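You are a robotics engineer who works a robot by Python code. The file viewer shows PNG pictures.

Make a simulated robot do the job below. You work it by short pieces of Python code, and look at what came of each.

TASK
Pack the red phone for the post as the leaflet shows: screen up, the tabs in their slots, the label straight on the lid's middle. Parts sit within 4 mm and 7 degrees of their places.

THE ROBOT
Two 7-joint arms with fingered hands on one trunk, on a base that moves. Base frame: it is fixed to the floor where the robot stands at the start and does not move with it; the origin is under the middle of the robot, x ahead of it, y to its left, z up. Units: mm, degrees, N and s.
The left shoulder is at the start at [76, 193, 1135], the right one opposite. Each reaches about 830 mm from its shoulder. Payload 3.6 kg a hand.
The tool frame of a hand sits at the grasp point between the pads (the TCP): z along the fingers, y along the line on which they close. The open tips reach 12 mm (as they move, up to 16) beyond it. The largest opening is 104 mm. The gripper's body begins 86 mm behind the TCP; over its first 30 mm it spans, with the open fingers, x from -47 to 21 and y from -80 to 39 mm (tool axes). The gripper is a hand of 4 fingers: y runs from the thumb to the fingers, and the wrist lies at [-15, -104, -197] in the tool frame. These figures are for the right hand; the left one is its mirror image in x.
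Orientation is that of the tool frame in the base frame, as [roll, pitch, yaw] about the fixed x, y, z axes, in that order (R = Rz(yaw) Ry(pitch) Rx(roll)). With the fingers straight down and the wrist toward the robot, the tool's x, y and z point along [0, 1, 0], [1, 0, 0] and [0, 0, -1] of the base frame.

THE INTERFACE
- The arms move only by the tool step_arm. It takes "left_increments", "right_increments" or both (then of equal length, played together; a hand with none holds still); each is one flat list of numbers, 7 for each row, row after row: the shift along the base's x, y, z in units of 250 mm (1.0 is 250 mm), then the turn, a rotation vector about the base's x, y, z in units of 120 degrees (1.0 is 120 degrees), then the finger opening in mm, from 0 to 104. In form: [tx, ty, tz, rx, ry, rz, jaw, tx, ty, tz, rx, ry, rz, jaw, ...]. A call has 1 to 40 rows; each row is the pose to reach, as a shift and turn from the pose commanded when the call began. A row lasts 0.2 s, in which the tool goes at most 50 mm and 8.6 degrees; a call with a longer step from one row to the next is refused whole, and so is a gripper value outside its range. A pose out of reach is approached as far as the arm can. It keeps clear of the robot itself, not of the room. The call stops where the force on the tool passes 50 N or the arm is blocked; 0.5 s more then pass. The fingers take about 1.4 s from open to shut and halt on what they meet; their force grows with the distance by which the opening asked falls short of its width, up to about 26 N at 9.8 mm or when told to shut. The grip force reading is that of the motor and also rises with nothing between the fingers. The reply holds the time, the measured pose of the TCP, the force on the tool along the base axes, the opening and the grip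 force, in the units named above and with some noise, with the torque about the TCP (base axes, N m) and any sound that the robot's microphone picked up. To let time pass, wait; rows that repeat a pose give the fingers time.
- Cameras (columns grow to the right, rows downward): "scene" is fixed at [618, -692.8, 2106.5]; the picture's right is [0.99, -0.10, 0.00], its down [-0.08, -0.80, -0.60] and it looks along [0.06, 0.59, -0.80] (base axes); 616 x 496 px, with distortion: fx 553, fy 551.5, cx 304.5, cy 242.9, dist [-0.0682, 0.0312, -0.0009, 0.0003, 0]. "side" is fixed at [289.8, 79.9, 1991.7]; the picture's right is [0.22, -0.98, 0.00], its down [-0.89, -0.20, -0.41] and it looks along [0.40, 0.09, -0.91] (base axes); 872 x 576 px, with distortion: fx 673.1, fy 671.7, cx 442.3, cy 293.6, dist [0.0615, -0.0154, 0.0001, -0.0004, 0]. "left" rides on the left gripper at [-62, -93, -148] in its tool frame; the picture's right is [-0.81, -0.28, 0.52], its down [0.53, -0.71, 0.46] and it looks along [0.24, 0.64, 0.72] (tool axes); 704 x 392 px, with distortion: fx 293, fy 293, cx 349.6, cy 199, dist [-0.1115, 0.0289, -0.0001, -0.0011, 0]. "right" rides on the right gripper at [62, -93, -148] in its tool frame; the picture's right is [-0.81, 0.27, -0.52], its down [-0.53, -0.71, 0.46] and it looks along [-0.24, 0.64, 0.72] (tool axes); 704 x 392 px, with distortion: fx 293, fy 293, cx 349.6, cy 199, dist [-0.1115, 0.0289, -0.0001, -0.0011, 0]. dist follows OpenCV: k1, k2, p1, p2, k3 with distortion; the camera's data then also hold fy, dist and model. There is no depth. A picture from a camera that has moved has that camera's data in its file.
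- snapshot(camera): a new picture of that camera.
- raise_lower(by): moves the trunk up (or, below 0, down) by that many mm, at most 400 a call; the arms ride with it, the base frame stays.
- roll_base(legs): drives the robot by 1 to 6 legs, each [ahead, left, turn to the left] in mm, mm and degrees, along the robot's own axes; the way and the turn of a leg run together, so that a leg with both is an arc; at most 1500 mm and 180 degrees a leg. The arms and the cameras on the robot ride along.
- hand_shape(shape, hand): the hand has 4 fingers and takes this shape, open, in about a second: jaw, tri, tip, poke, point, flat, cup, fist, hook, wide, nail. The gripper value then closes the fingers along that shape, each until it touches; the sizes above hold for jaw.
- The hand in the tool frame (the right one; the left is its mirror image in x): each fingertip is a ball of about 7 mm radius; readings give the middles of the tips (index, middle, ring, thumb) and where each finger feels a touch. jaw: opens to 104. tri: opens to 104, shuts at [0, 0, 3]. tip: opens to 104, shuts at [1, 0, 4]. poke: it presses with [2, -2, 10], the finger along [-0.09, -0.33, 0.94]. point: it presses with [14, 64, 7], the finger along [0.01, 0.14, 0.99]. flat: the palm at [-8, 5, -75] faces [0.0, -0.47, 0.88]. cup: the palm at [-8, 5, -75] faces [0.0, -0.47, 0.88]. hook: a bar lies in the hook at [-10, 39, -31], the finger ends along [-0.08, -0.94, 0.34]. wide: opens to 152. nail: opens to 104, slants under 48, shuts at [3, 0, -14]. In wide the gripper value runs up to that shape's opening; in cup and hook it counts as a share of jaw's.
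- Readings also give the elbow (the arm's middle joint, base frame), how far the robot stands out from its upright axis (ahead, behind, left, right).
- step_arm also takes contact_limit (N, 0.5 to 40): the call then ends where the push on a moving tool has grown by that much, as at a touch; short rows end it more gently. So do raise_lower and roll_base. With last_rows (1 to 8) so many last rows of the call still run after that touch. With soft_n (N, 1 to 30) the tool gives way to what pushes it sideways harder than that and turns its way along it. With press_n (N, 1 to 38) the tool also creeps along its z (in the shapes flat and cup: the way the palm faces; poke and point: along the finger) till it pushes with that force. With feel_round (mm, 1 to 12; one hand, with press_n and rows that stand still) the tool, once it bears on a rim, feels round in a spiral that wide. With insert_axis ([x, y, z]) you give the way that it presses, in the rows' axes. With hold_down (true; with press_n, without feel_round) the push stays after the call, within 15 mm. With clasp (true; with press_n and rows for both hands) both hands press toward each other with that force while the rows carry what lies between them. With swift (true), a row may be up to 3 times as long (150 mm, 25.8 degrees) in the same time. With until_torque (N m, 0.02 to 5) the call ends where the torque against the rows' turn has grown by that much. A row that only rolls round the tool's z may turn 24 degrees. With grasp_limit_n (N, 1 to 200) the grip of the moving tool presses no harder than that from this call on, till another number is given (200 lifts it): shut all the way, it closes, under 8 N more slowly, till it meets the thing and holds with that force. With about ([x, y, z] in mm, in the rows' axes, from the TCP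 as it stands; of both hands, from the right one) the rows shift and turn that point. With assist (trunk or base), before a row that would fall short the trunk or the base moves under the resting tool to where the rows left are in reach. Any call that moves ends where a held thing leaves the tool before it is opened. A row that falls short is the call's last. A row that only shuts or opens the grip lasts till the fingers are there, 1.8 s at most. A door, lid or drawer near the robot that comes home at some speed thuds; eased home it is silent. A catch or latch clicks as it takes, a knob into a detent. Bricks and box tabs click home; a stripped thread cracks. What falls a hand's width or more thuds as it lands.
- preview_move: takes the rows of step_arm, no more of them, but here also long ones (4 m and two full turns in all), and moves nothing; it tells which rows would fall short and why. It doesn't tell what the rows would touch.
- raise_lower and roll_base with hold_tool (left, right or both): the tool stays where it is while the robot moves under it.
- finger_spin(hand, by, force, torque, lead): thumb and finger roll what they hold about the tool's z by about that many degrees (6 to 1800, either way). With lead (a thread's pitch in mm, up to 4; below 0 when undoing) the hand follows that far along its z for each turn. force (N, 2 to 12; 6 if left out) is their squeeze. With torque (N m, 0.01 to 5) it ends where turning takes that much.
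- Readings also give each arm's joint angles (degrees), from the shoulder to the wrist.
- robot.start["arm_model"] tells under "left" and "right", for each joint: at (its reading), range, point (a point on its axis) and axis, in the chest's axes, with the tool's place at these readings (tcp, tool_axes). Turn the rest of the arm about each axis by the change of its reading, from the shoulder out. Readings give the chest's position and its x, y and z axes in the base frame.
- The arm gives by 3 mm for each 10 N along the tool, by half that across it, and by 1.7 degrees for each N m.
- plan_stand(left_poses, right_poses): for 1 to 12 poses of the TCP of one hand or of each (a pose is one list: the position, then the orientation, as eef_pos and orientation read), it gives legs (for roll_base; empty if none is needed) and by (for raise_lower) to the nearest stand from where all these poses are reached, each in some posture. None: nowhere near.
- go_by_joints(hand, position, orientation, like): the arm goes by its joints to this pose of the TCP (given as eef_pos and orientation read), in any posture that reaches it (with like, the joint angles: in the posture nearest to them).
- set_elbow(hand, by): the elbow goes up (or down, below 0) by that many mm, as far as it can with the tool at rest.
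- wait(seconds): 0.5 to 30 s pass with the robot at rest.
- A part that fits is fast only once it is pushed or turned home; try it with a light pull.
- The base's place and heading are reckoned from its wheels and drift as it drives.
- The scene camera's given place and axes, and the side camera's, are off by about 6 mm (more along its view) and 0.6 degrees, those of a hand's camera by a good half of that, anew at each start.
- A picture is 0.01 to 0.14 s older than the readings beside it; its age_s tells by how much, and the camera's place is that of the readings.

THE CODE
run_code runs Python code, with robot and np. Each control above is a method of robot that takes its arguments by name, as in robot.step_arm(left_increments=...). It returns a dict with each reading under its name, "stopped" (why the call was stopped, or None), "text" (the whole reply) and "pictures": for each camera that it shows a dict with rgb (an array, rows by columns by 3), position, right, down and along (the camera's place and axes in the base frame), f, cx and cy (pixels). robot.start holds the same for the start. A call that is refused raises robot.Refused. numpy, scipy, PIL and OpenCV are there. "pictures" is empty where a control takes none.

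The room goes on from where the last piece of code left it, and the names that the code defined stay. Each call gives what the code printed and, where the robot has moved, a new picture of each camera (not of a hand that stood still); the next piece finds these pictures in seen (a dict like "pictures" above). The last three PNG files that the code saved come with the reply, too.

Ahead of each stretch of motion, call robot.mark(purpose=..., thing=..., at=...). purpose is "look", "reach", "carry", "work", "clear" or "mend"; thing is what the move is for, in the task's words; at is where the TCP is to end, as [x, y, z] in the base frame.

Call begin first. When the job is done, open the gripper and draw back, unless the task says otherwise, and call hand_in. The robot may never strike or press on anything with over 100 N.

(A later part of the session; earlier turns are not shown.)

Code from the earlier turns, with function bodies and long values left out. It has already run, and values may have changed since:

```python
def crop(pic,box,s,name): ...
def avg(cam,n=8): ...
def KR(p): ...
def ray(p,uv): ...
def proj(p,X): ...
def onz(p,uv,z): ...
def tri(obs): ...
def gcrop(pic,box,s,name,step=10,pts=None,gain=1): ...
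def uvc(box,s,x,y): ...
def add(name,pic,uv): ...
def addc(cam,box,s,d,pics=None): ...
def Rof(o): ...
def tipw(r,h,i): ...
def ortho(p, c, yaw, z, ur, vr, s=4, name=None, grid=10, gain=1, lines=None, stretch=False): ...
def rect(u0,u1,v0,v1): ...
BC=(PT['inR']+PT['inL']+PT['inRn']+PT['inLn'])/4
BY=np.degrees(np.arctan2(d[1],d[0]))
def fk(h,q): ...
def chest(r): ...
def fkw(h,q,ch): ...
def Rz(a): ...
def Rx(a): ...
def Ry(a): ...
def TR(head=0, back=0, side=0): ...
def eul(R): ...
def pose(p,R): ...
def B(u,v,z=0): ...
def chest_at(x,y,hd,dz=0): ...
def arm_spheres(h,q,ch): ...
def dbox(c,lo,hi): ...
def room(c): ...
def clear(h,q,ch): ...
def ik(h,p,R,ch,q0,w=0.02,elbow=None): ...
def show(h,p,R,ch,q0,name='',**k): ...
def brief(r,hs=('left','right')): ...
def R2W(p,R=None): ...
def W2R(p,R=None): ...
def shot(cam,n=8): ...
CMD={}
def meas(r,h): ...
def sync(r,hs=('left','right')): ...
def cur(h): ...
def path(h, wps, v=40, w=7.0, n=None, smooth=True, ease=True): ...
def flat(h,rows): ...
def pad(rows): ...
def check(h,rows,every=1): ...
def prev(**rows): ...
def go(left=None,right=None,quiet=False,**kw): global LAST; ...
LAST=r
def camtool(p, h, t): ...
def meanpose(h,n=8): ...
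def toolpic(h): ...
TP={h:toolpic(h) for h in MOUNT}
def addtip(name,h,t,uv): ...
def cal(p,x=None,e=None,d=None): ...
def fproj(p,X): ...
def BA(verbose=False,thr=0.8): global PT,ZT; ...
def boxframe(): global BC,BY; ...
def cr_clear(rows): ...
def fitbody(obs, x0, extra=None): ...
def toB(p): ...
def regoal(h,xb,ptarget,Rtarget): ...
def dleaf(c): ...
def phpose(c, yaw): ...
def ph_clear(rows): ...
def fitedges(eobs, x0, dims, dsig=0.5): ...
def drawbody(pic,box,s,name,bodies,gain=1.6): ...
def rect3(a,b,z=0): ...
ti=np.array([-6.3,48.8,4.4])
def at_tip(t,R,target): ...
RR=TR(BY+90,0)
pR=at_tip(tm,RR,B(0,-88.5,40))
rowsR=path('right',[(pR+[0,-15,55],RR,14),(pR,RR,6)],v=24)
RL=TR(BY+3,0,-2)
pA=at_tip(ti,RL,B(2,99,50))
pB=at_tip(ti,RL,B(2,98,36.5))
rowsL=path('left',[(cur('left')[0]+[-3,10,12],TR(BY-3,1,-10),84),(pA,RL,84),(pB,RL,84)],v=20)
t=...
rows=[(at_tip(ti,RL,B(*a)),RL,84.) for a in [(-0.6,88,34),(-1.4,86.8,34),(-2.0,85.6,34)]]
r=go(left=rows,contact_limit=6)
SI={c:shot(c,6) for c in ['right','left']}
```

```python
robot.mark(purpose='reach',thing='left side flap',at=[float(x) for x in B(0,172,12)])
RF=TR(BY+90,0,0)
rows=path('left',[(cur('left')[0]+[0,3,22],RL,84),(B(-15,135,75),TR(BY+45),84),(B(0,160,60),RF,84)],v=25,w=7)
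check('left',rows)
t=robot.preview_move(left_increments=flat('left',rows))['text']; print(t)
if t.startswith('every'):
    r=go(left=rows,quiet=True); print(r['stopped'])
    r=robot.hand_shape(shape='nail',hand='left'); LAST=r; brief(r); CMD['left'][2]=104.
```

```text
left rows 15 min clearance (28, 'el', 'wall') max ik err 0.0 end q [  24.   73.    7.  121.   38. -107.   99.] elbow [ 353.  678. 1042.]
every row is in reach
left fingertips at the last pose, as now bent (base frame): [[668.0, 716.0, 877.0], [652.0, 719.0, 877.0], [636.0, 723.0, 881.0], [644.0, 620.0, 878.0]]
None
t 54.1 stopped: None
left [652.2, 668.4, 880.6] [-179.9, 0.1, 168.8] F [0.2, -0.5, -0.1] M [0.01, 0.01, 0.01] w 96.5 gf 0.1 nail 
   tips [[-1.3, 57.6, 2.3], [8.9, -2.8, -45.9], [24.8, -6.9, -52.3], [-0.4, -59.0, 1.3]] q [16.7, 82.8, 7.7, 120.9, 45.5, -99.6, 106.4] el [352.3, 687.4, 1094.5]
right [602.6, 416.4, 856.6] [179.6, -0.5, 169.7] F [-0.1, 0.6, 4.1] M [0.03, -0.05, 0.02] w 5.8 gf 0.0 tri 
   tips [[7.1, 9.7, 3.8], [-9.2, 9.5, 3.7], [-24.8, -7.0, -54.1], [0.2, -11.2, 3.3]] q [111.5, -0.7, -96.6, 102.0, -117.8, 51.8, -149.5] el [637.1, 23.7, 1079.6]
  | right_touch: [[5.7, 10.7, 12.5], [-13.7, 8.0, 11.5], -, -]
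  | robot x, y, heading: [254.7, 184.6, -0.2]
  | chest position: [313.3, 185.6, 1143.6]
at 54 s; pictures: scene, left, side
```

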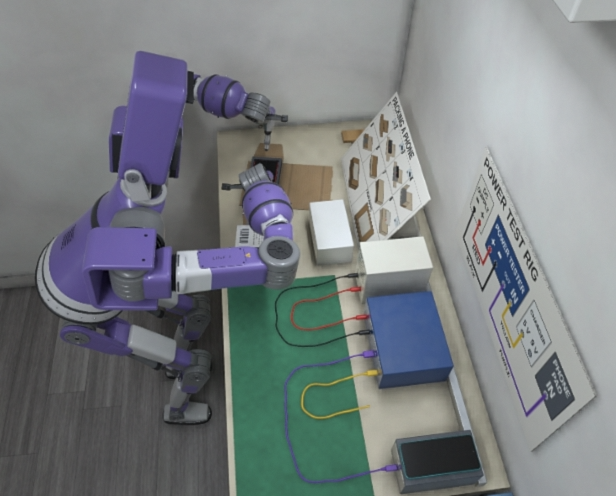

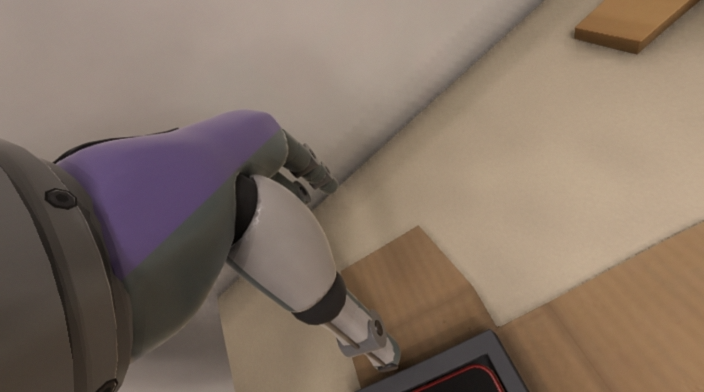

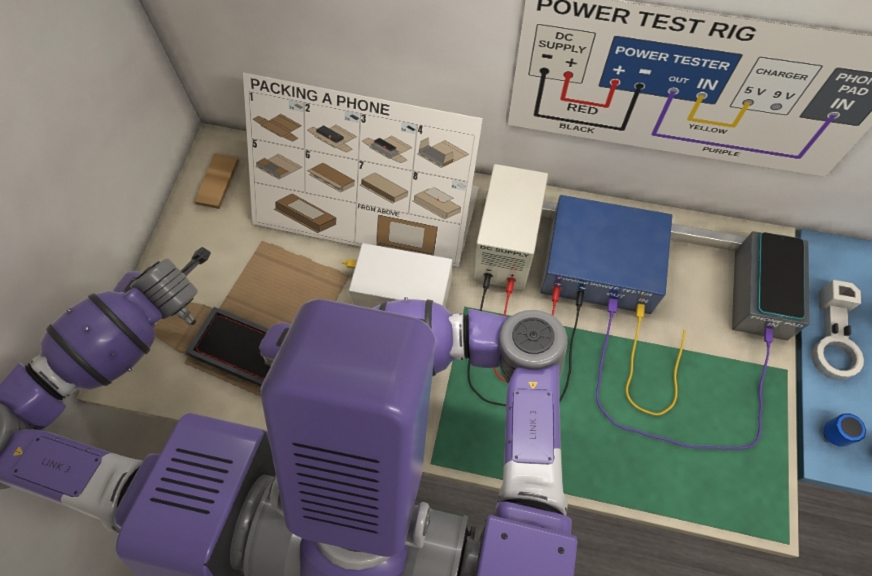

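```python
rows=path('left',[(B(0,172,25),RF,26)],v=10)+[(B(0,172,25),RF,26.)]
r=go(left=rows)
SJ={c:shot(c,8) for c in ['right','left','scene']}
tp=np.array([R2W(tipw(r,'left',i)) for i in (0,3)])
gcrop(SJ['left'],(260,130,460,392),5,'a.png',step=20,gain=1.7,pts=proj(cal(SJ['left']),tp))
gcrop(SJ['right'],(340,0,520,150),7,'b.png',step=20,gain=1.5,pts=proj(cal(SJ['right']),tp))
```

```text
t 57.9 stopped: None
left [655.0, 680.9, 846.5] [-179.9, 0.1, 168.8] F [0.0, -0.6, 0.1] M [-0.01, 0.02, 0.01] w 27.1 gf 2.1 nail 
   tips [[-2.8, 16.5, -14.9], [8.8, -4.4, -48.5], [25.4, -7.0, -56.8], [-2.1, -22.8, -14.6]] q [19.2, 81.6, -0.6, 116.9, 41.8, -93.9, 107.1] el [355.5, 685.3, 1084.7]
  | right_touch: [[5.5, 12.0, 11.9], [-11.3, 7.7, 12.5], -, -]
  | left joints allow a turn about the tool's z of: [240.0, -80.0]
  | robot x, y, heading: [254.7, 184.6, -0.2]
  | chest position: [315.4, 185.6, 1145.5]
  world left [655.82 679.19 846.5 ]
at 58 s; pictures: scene, left, side, a.png, b.png
```

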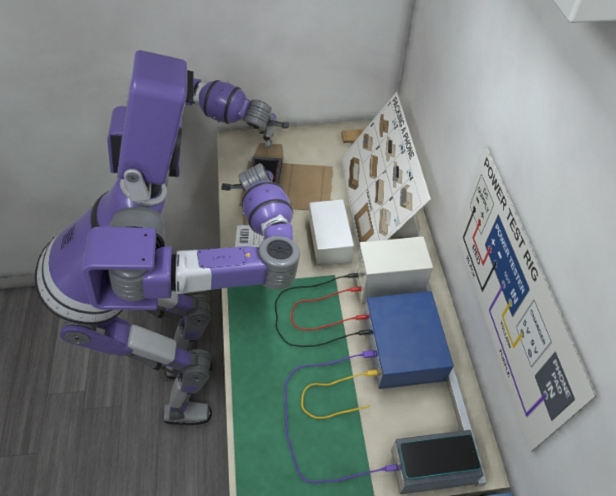

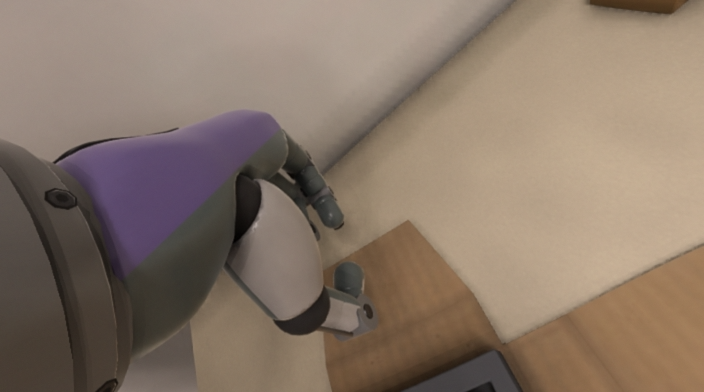

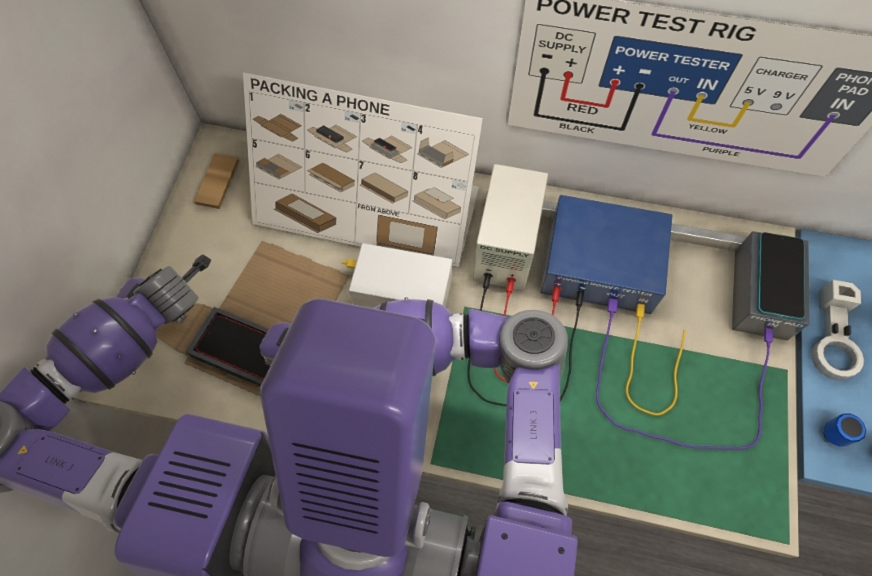

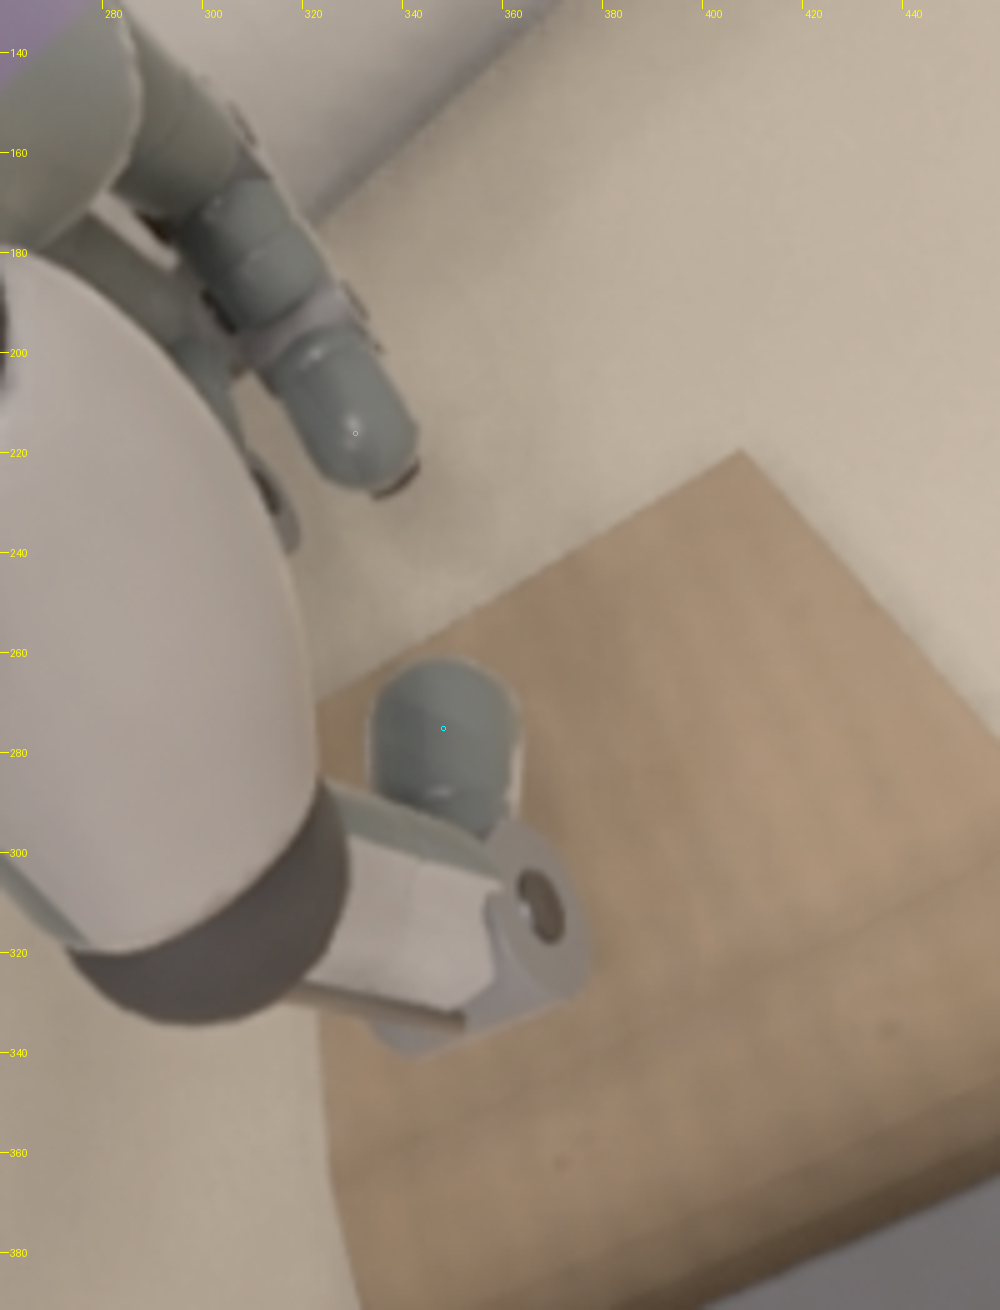

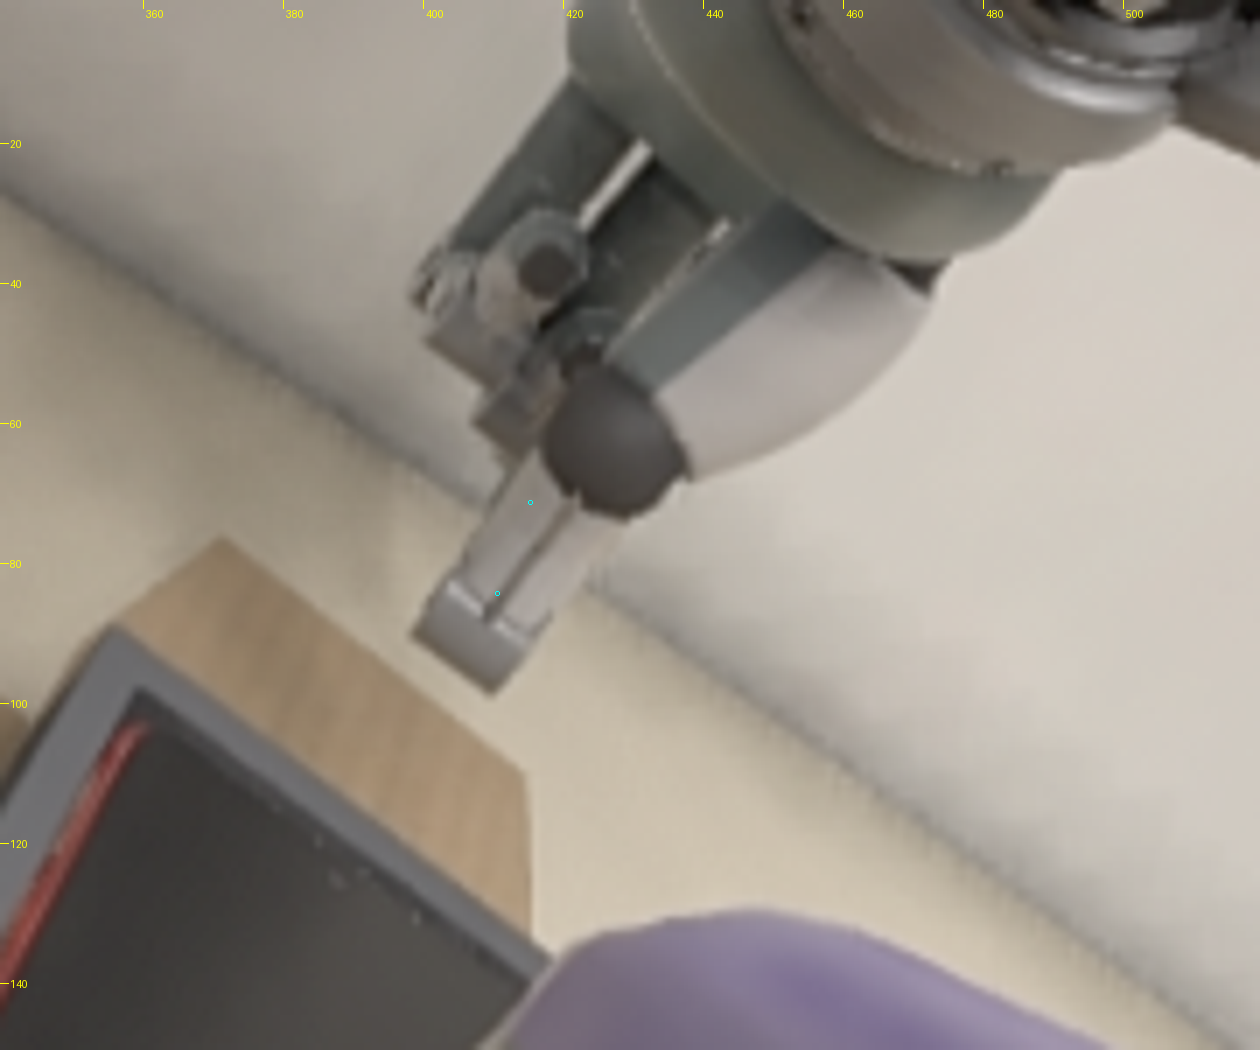

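```python
def ontoolx(h,uv,x):
    q=cal(TP[h]); d=ray(q,uv); o=q['position']; return o+d*(x-o[0])/d[0]
bj=(260,130,460,392)
for n,(a,b),x in [('nail mid',(397,483),-2.8),('nail a',(372,497),1.2),('nail b',(420,463),-6.8),('DIP',(354,300),-12),('PIP',(245,125),-12),('thDIP',(541,905),-13),('thMCP',(200,960),-2),('tip',(355,433),-2.8),('midPIP',(270,490),0)]:
    print(n,ontoolx('left',uvc(bj,5,a,b),x))
_=ortho(SJ['left'],BC,BY,ZT,(-70,90),(70,230),6,'a.png',grid=10,gain=1.5,lines=[[(-60,184),(60,184)],[(-60,124),(60,124)]])
print(toB(meas(LAST,'left')[0]))
```

```text
nail mid [-2.8  12.57 -8.6 ]
nail a [ 1.2  13.34 -7.93]
nail b [-6.8  12.59 -9.44]
DIP [-12.    25.74 -25.17]
PIP [-12.    45.6  -39.67]
thDIP [-13.   -49.93 -31.98]
thMCP [ -2.   -54.26 -63.02]
tip [ -2.8   16.63 -15.84]
midPIP [  0.     0.83 -34.17]
[  0.06 172.08  25.7 ]
at 58 s; pictures: a.png
```

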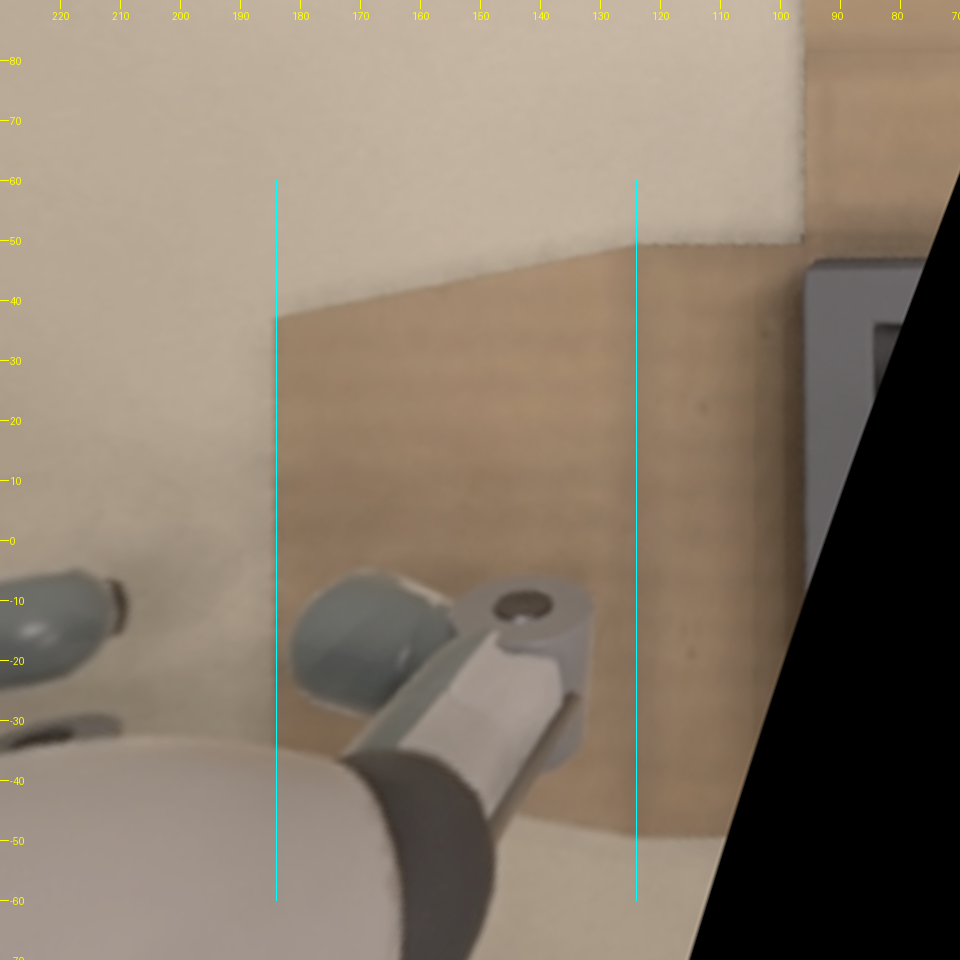

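```python
NAIL=np.array([-2.8,12.6,-7.6]); RF=TR(BY+90,-12,0)
pn=lambda u,v,z,R=None: at_tip(NAIL,RF if R is None else R,B(u,v,z))
rows=path('left',[(pn(0,190,5),RF,26)],v=10,w=4)
check('left',rows)
r=go(left=rows,quiet=True); print(r['stopped'],r['left_wrist_force'])
r=go(left=[(pn(0,190,z),RF,26.) for z in (3,1,-1,-3,-5,-7)],contact_limit=2)
def tw(h,t,r=None):
    p,R=meas(r or LAST,h); return toB(p+R@np.array(t))
print(tw('left',NAIL),tw('left',LAST['left_fingertips'][0]),tw('left',LAST['left_fingertips'][3]))
SK={c:shot(c,6) for c in ['right','left']}
gcrop(SK['left'],(280,150,440,310),7,'a.png',step=20,gain=1.5)
```

```text
left rows 4 min clearance (20, 'el', 'wall') max ik err 0.0 end q [ 14.  78.   8. 109.  51. -88.  98.] elbow [ 345.  684. 1068.]
None [0.5, 0.9, -0.3]
t 60.4 stopped: stopped in row 4 (left hand): the force on the tool changed by as much as was asked; the commanded pose now lies on the row's line, as far along as the tool got
left [652.6, 684.8, 817.7] [-167.8, 0.2, 168.9] F [0.1, -0.2, 0.0] M [0.01, 0.01, 0.0] w 26.4 gf 0.0 nail 
   tips [[-2.0, 19.8, -13.9], [8.4, -4.2, -47.1], [24.8, -7.2, -54.3], [-2.7, -21.9, -14.6]] q [13.4, 78.3, 7.2, 108.3, 51.4, -86.7, 97.8] el [346.0, 685.7, 1071.3]
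  | left_touch: [[-5.1, 24.0, -6.9], -, -, -]
  | right_touch: [[5.0, 12.5, 11.3], -, -, -]
  | left joints allow a turn about the tool's z of: [180.0, -110.0]
  | robot x, y, heading: [254.7, 184.6, -0.2]
  | chest position: [315.3, 185.5, 1145.5]
  | stopped in row 4 (left hand): the force on the tool changed by as much as was asked; the commanded pose now lies on the row's line, as far along as the tool got
  world left [653.42 683.09 817.7 ]
[ -0.23 189.37   1.67] [ -1.03 197.74   6.3 ] [ -0.45 157.13  15.8 ]
at 60 s; pictures: scene, left, side, a.png
```

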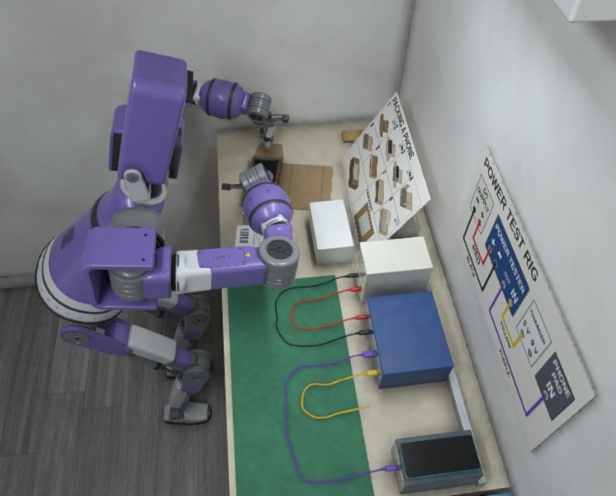

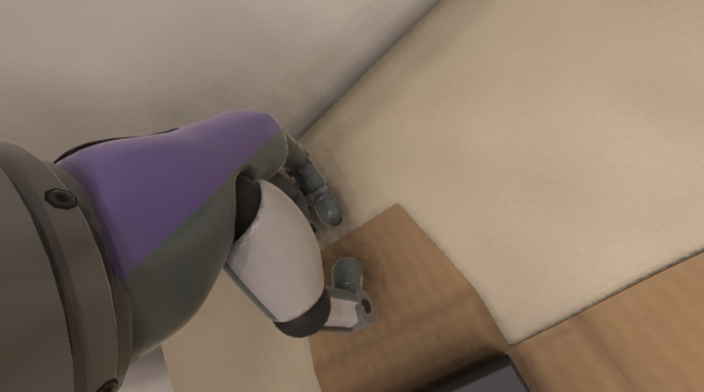

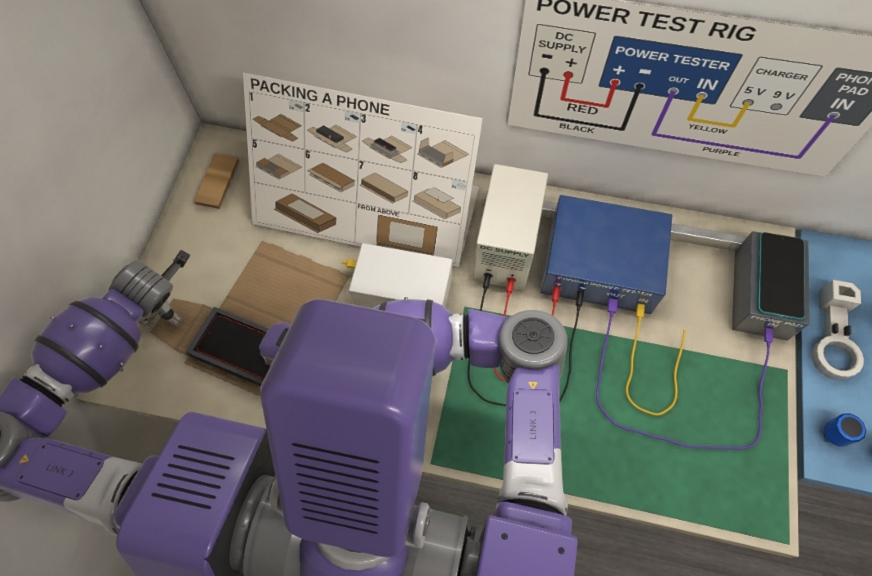

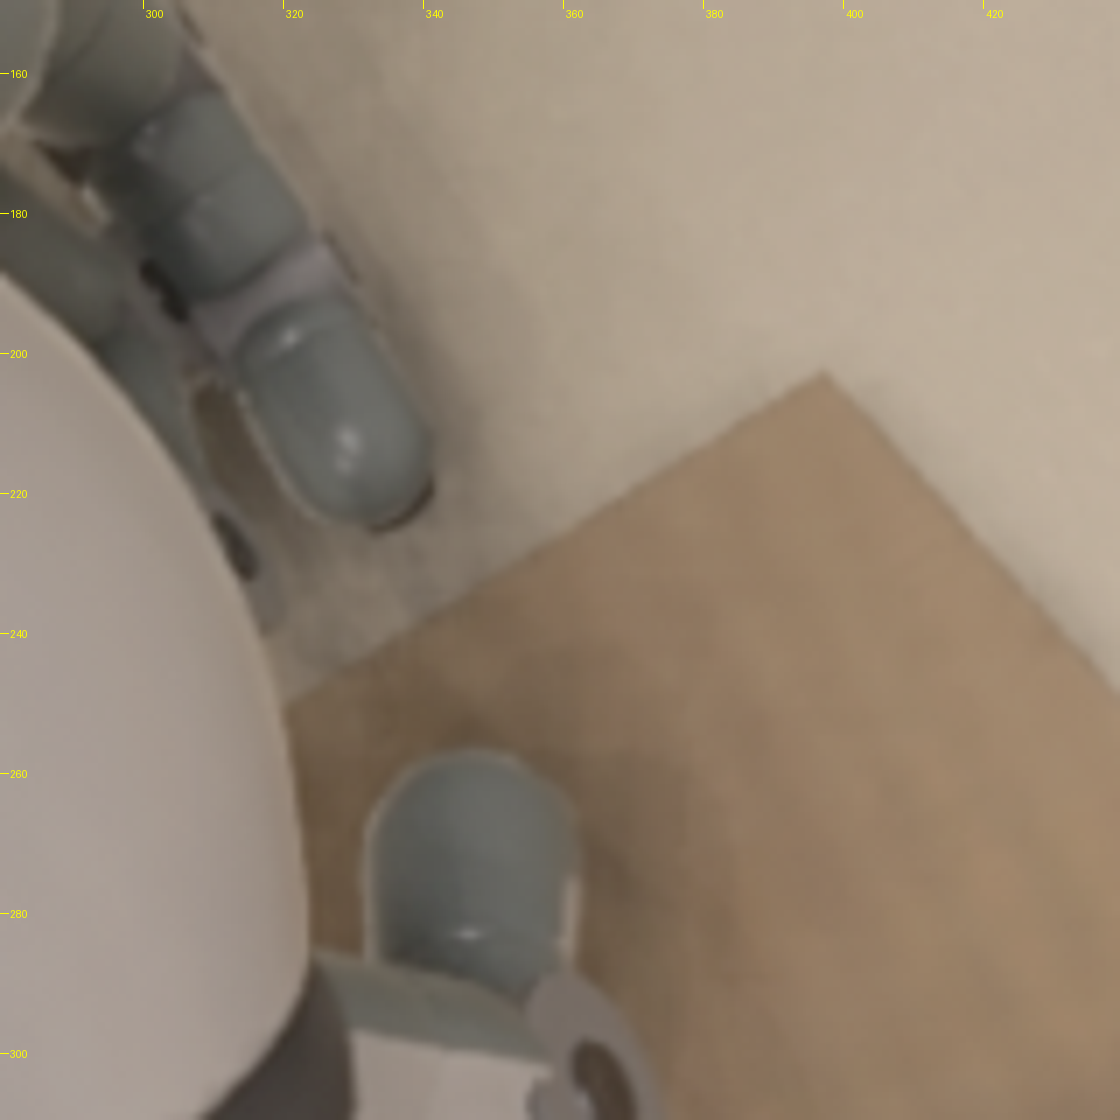

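```python
RF=TR(BY+90,-3,0); TI=np.array([-2,28.5,-14.])
pt=lambda u,v,z,R=None: at_tip(TI,RF if R is None else R,B(u,v,z))
rows=path('left',[(pt(0,195,10),RF,44)],v=6,w=4)+[(pt(0,195,10),RF,44.)]
r=go(left=rows,quiet=True); print(r['stopped'],r['left_fingertips'],tw('left',r['left_fingertips'][0]),tw('left',r['left_fingertips'][3]))
TI=np.array(r['left_fingertips'][0])
z0=tw('left',TI)[2]
rows=[(pt(0,194,z),RF,44.) for z in np.arange(z0-1.5,2,-1.5)]
r=go(left=rows,contact_limit=2)
print(tw('left',LAST['left_fingertips'][0]),tw('left',LAST['left_fingertips'][3]))
SK={c:shot(c,6) for c in ['right','left']}
gcrop(SK['left'],(280,150,460,350),6,'a.png',step=20,gain=1.5)
```

```text
None [[-0.4, 28.9, -14.7], [8.4, -4.2, -47.1], [24.8, -7.2, -54.3], [-0.7, -30.7, -15.1]] [ -1.47 195.25  10.86] [ -0.98 135.75  14.38]
t 63.0 stopped: stopped in row 5 (left hand): the force on the tool changed by as much as was asked; the commanded pose now lies on the row's line, as far along as the tool got
left [654.2, 674.4, 815.9] [-177.2, 0.0, 169.2] F [1.1, 1.4, 0.7] M [0.01, -0.01, 0.01] w 43.2 gf 0.0 nail 
   tips [[-0.4, 28.9, -14.7], [8.4, -4.2, -47.1], [24.8, -7.2, -54.3], [-0.2, -29.7, -14.7]] q [22.3, 77.2, -5.2, 114.6, 39.8, -92.6, 106.1] el [353.2, 679.8, 1060.5]
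  | left_touch: [[-4.4, 25.2, -5.9], -, -, -]
  | right_touch: [[4.2, 12.3, 11.9], -, -, -]
  | left joints allow a turn about the tool's z of: [130.0, -80.0]
  | robot x, y, heading: [254.7, 184.6, -0.2]
  | chest position: [315.5, 185.6, 1145.4]
  | stopped in row 5 (left hand): the force on the tool changed by as much as was asked; the commanded pose now lies on the row's line, as far along as the tool got
  world left [655.01 672.69 815.9 ]
[  0.81 195.13   8.37] [  0.8  136.6   11.23]
at 63 s; pictures: scene, left, side, a.png
```

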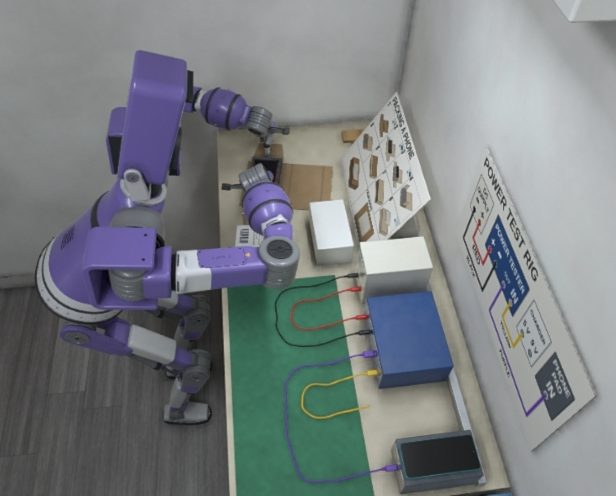

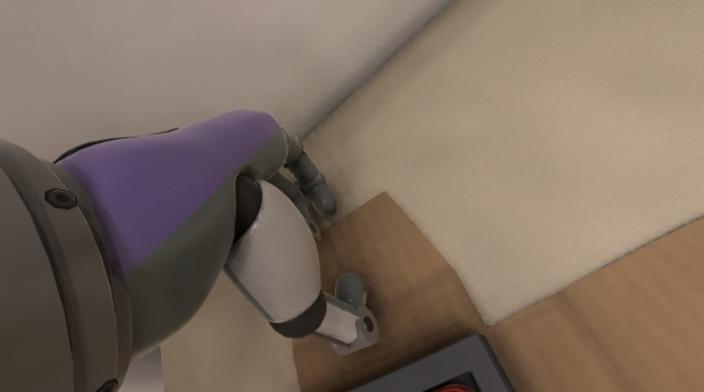

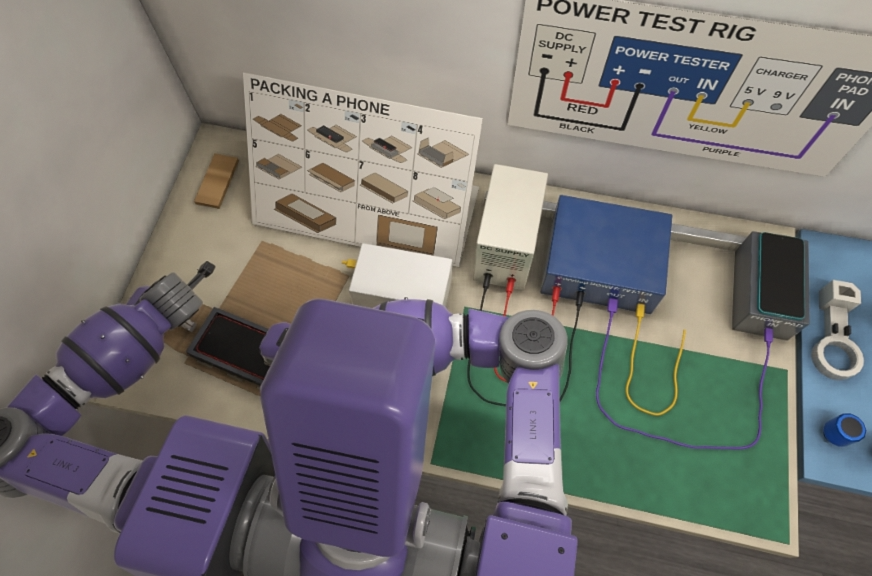

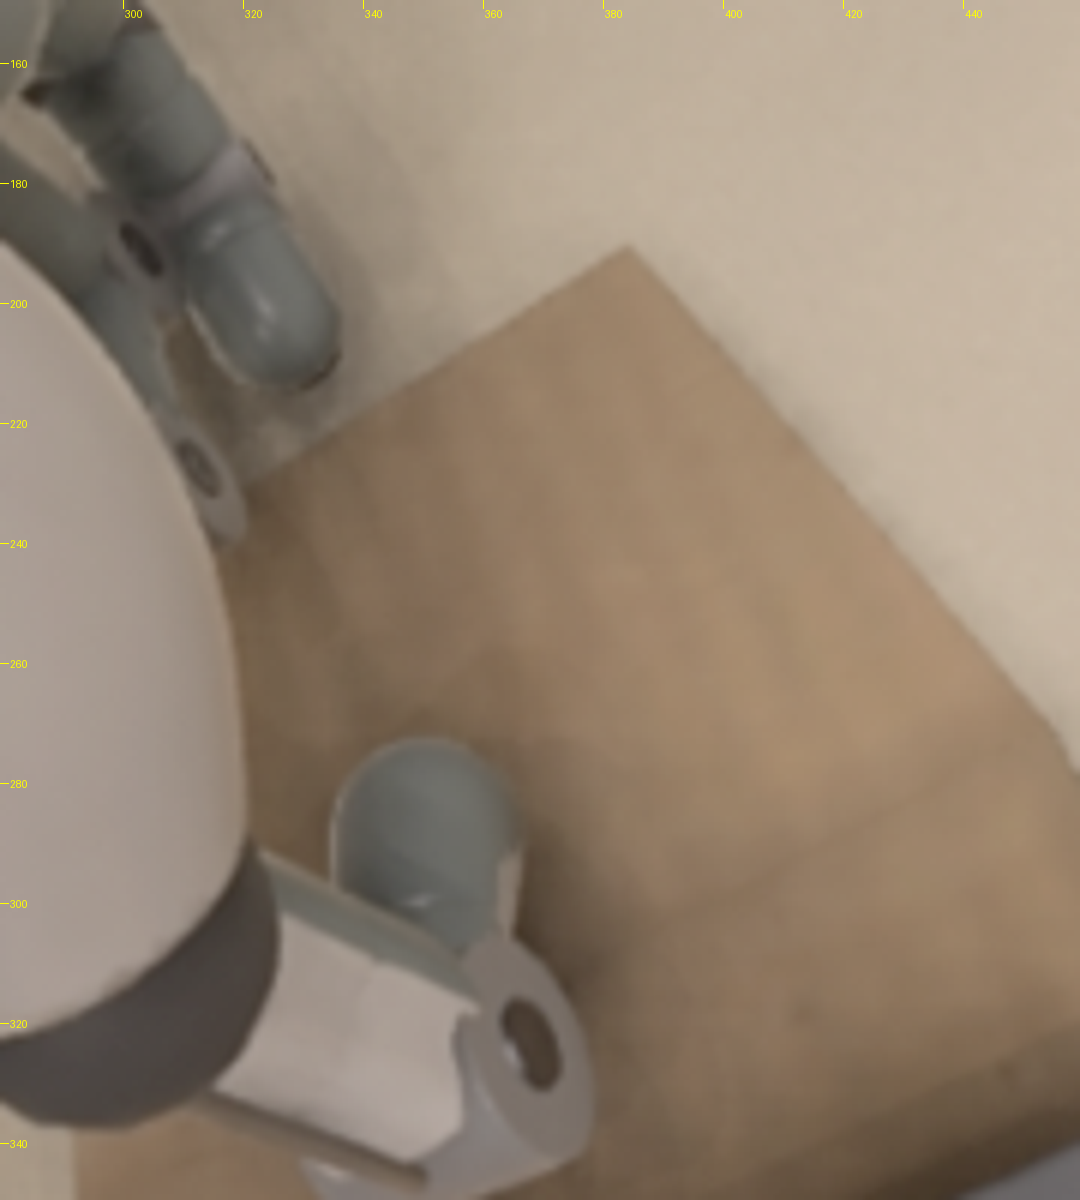

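```python
robot.mark(purpose='work',thing='left side flap',at=[float(x) for x in B(0,100,75)])
p0,_=cur('left'); V=Rz(BY)@np.array([0,1.,0]); U=Rz(BY)@np.array([1.,0,0])
rows=[(p0-V*d+[0,0,-0.3],RF,44.) for d in (1.5,3,4.5,6,7.5,9,10,10,10)]
r=go(left=rows,press_n=2)
print(tw('left',LAST['left_fingertips'][0]),tw('left',LAST['left_fingertips'][3]))
SK={c:shot(c,6) for c in ['right','left']}
gcrop(SK['left'],(280,150,460,350),6,'a.png',step=20,gain=1.5)
```

```text
t 65.3 stopped: None
left [652.5, 665.4, 814.8] [-177.2, 0.0, 169.2] F [0.7, 1.4, 2.1] M [0.05, -0.01, 0.0] w 44.0 gf 0.1 nail 
   tips [[-1.4, 29.7, -14.5], [8.4, -4.2, -47.1], [24.8, -7.2, -54.3], [-1.6, -29.8, -14.9]] q [23.6, 76.2, -6.3, 116.2, 39.0, -94.4, 107.0] el [353.2, 679.5, 1054.1]
  | left_touch: [[-0.6, 26.5, -7.1], -, -, -]
  | right_touch: [[5.2, 10.7, 10.9], [-13.6, 8.0, 11.3], -, -]
  | left joints allow a turn about the tool's z of: [240.0, -80.0]
  | robot x, y, heading: [254.7, 184.6, -0.2]
  | chest position: [315.4, 185.6, 1145.5]
  world left [653.3  663.69 814.8 ]
[  1.86 186.77   7.03] [  2.25 127.36  10.33]
at 65 s; pictures: scene, left, side, a.png
```

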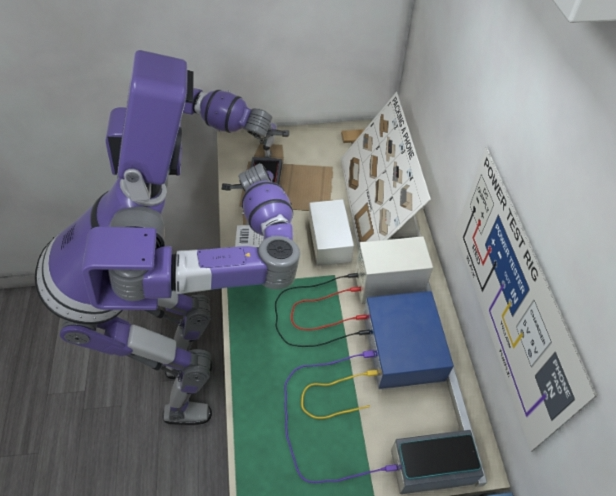

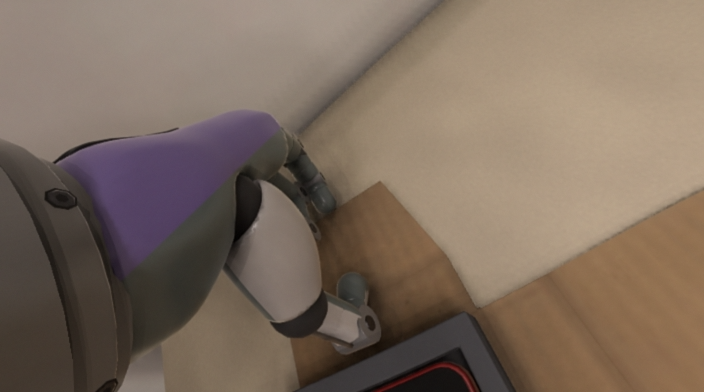

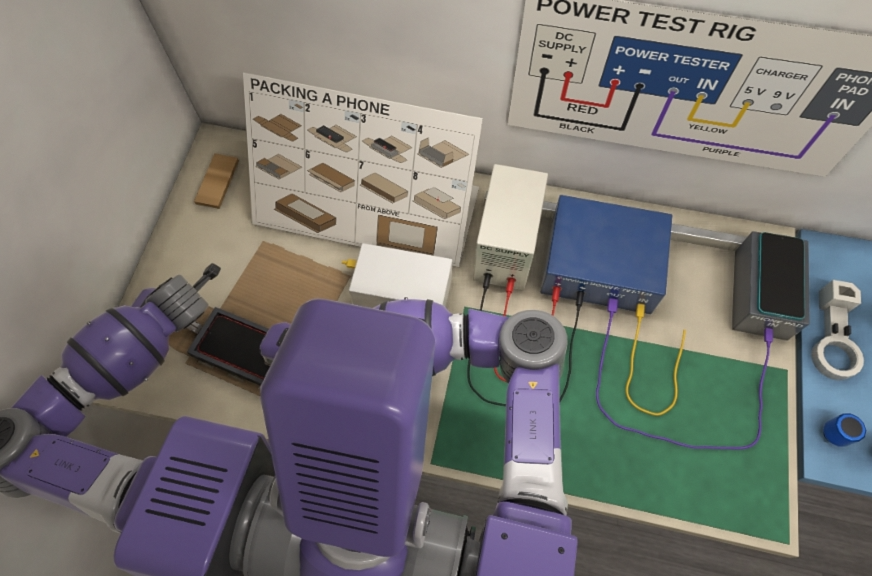

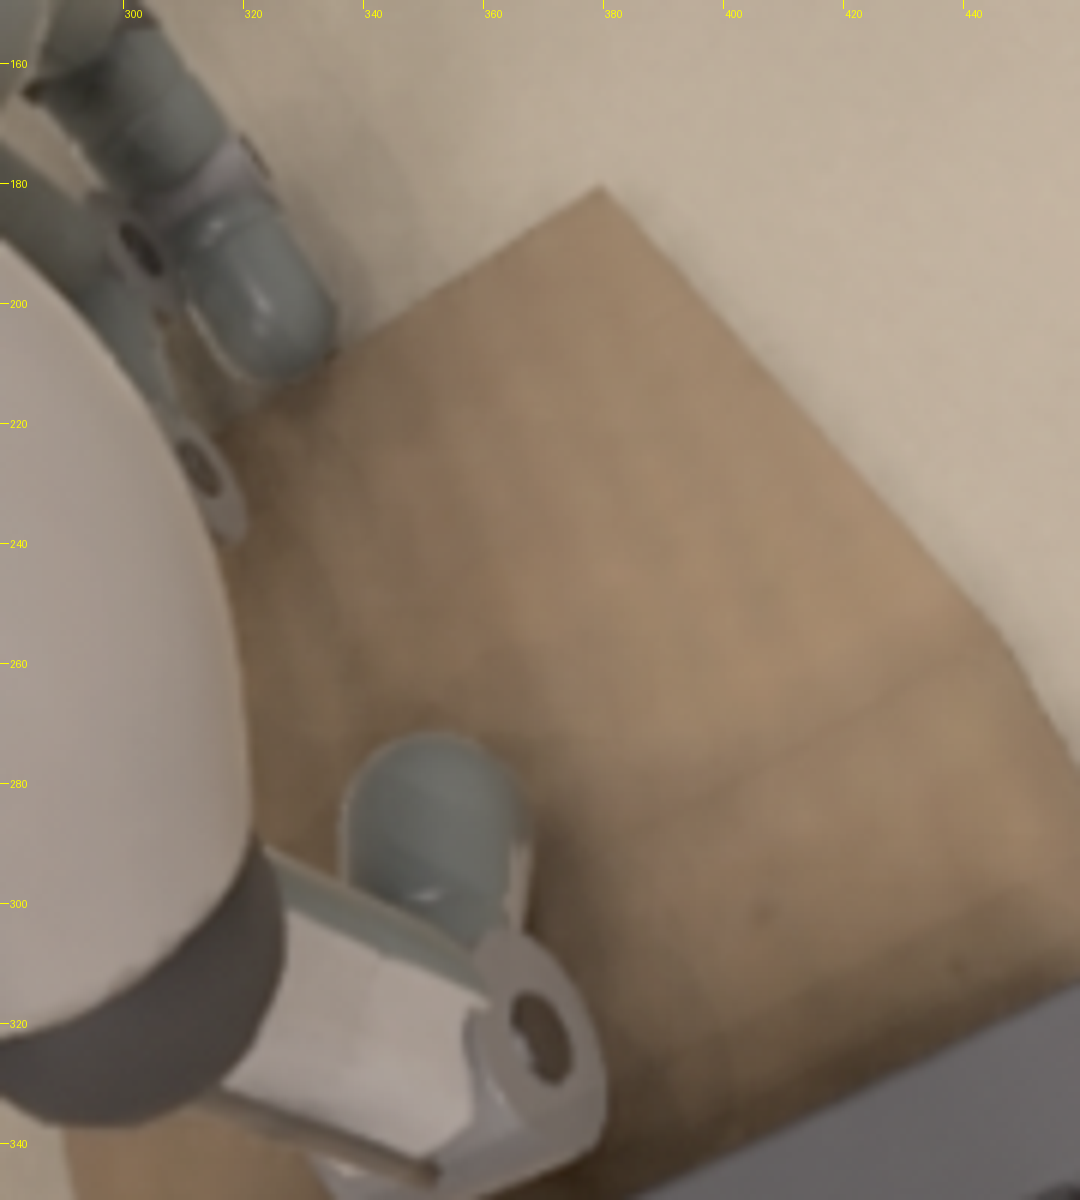

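```python
p0,_=cur('left')
r=go(left=[(p0-V*d,RF,44.) for d in (1.2,2.4,2.8,2.8)],press_n=2)
print(tw('left',LAST['left_fingertips'][0]))
SK=shot('left',4); gcrop(SK,(280,150,460,350),5,'a.png',step=20,gain=1.5)
p0,_=cur('left')
r=go(left=[(p0-V*d+[0,0,z],RF,44.) for d,z in ((0.6,2),(0.9,4.5),(1.3,7.5),(1.9,11))])
print(tw('left',LAST['left_fingertips'][0]))
SL={c:shot(c,6) for c in ['right','left']}
gcrop(SL['left'],(280,150,460,350),5,'b.png',step=20,gain=1.5); gcrop(SL['right'],(320,30,460,150),7,'c.png',step=20,gain=1.5)
```

```text
t 66.5 stopped: None
left [652.3, 661.1, 816.5] [-176.7, -0.3, 168.8] F [2.0, 4.7, 1.2] M [0.0, -0.03, -0.04] w 44.0 gf 0.1 nail 
   tips [[-1.4, 29.7, -14.5], [8.4, -4.2, -47.1], [24.8, -7.2, -54.3], [-3.0, -30.8, -14.3]] q [24.0, 76.1, -6.5, 116.2, 39.5, -94.7, 106.2] el [353.1, 681.7, 1053.4]
  | left_touch: [[1.9, 26.2, -6.3], -, -, -]
  | right_touch: [[4.8, 11.1, 11.8], [-12.6, 7.8, 11.8], -, -]
  | left joints allow a turn about the tool's z of: [240.0, -80.0]
  | robot x, y, heading: [254.7, 184.6, -0.2]
  | chest position: [315.4, 185.6, 1145.5]
  world left [653.1  659.39 816.5 ]
[  2.76 182.61   8.45]
t 67.8 stopped: None
left [651.4, 659.6, 825.7] [-176.7, 0.1, 169.3] F [0.3, 1.6, -0.4] M [-0.04, 0.03, 0.0] w 42.8 gf 0.0 nail 
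   tips [[-1.1, 28.2, -13.6], [8.4, -4.2, -47.1], [24.8, -7.2, -54.3], [-1.0, -30.0, -15.3]] q [23.1, 77.2, -4.7, 117.5, 40.9, -95.5, 107.2] el [354.4, 683.5, 1058.1]
  | left_touch: [[2.8, 24.0, -8.2], -, -, -]
  | right_touch: [-, [-13.1, 6.6, 10.8], -, -]
  | left joints allow a turn about the tool's z of: [0.0, -80.0]
  | robot x, y, heading: [254.7, 184.6, -0.2]
  | chest position: [315.5, 185.7, 1145.5]
  world left [652.2  657.89 825.7 ]
[  1.52 179.43  16.85]
at 68 s; pictures: scene, left, side, a.png, b.png, c.png
```

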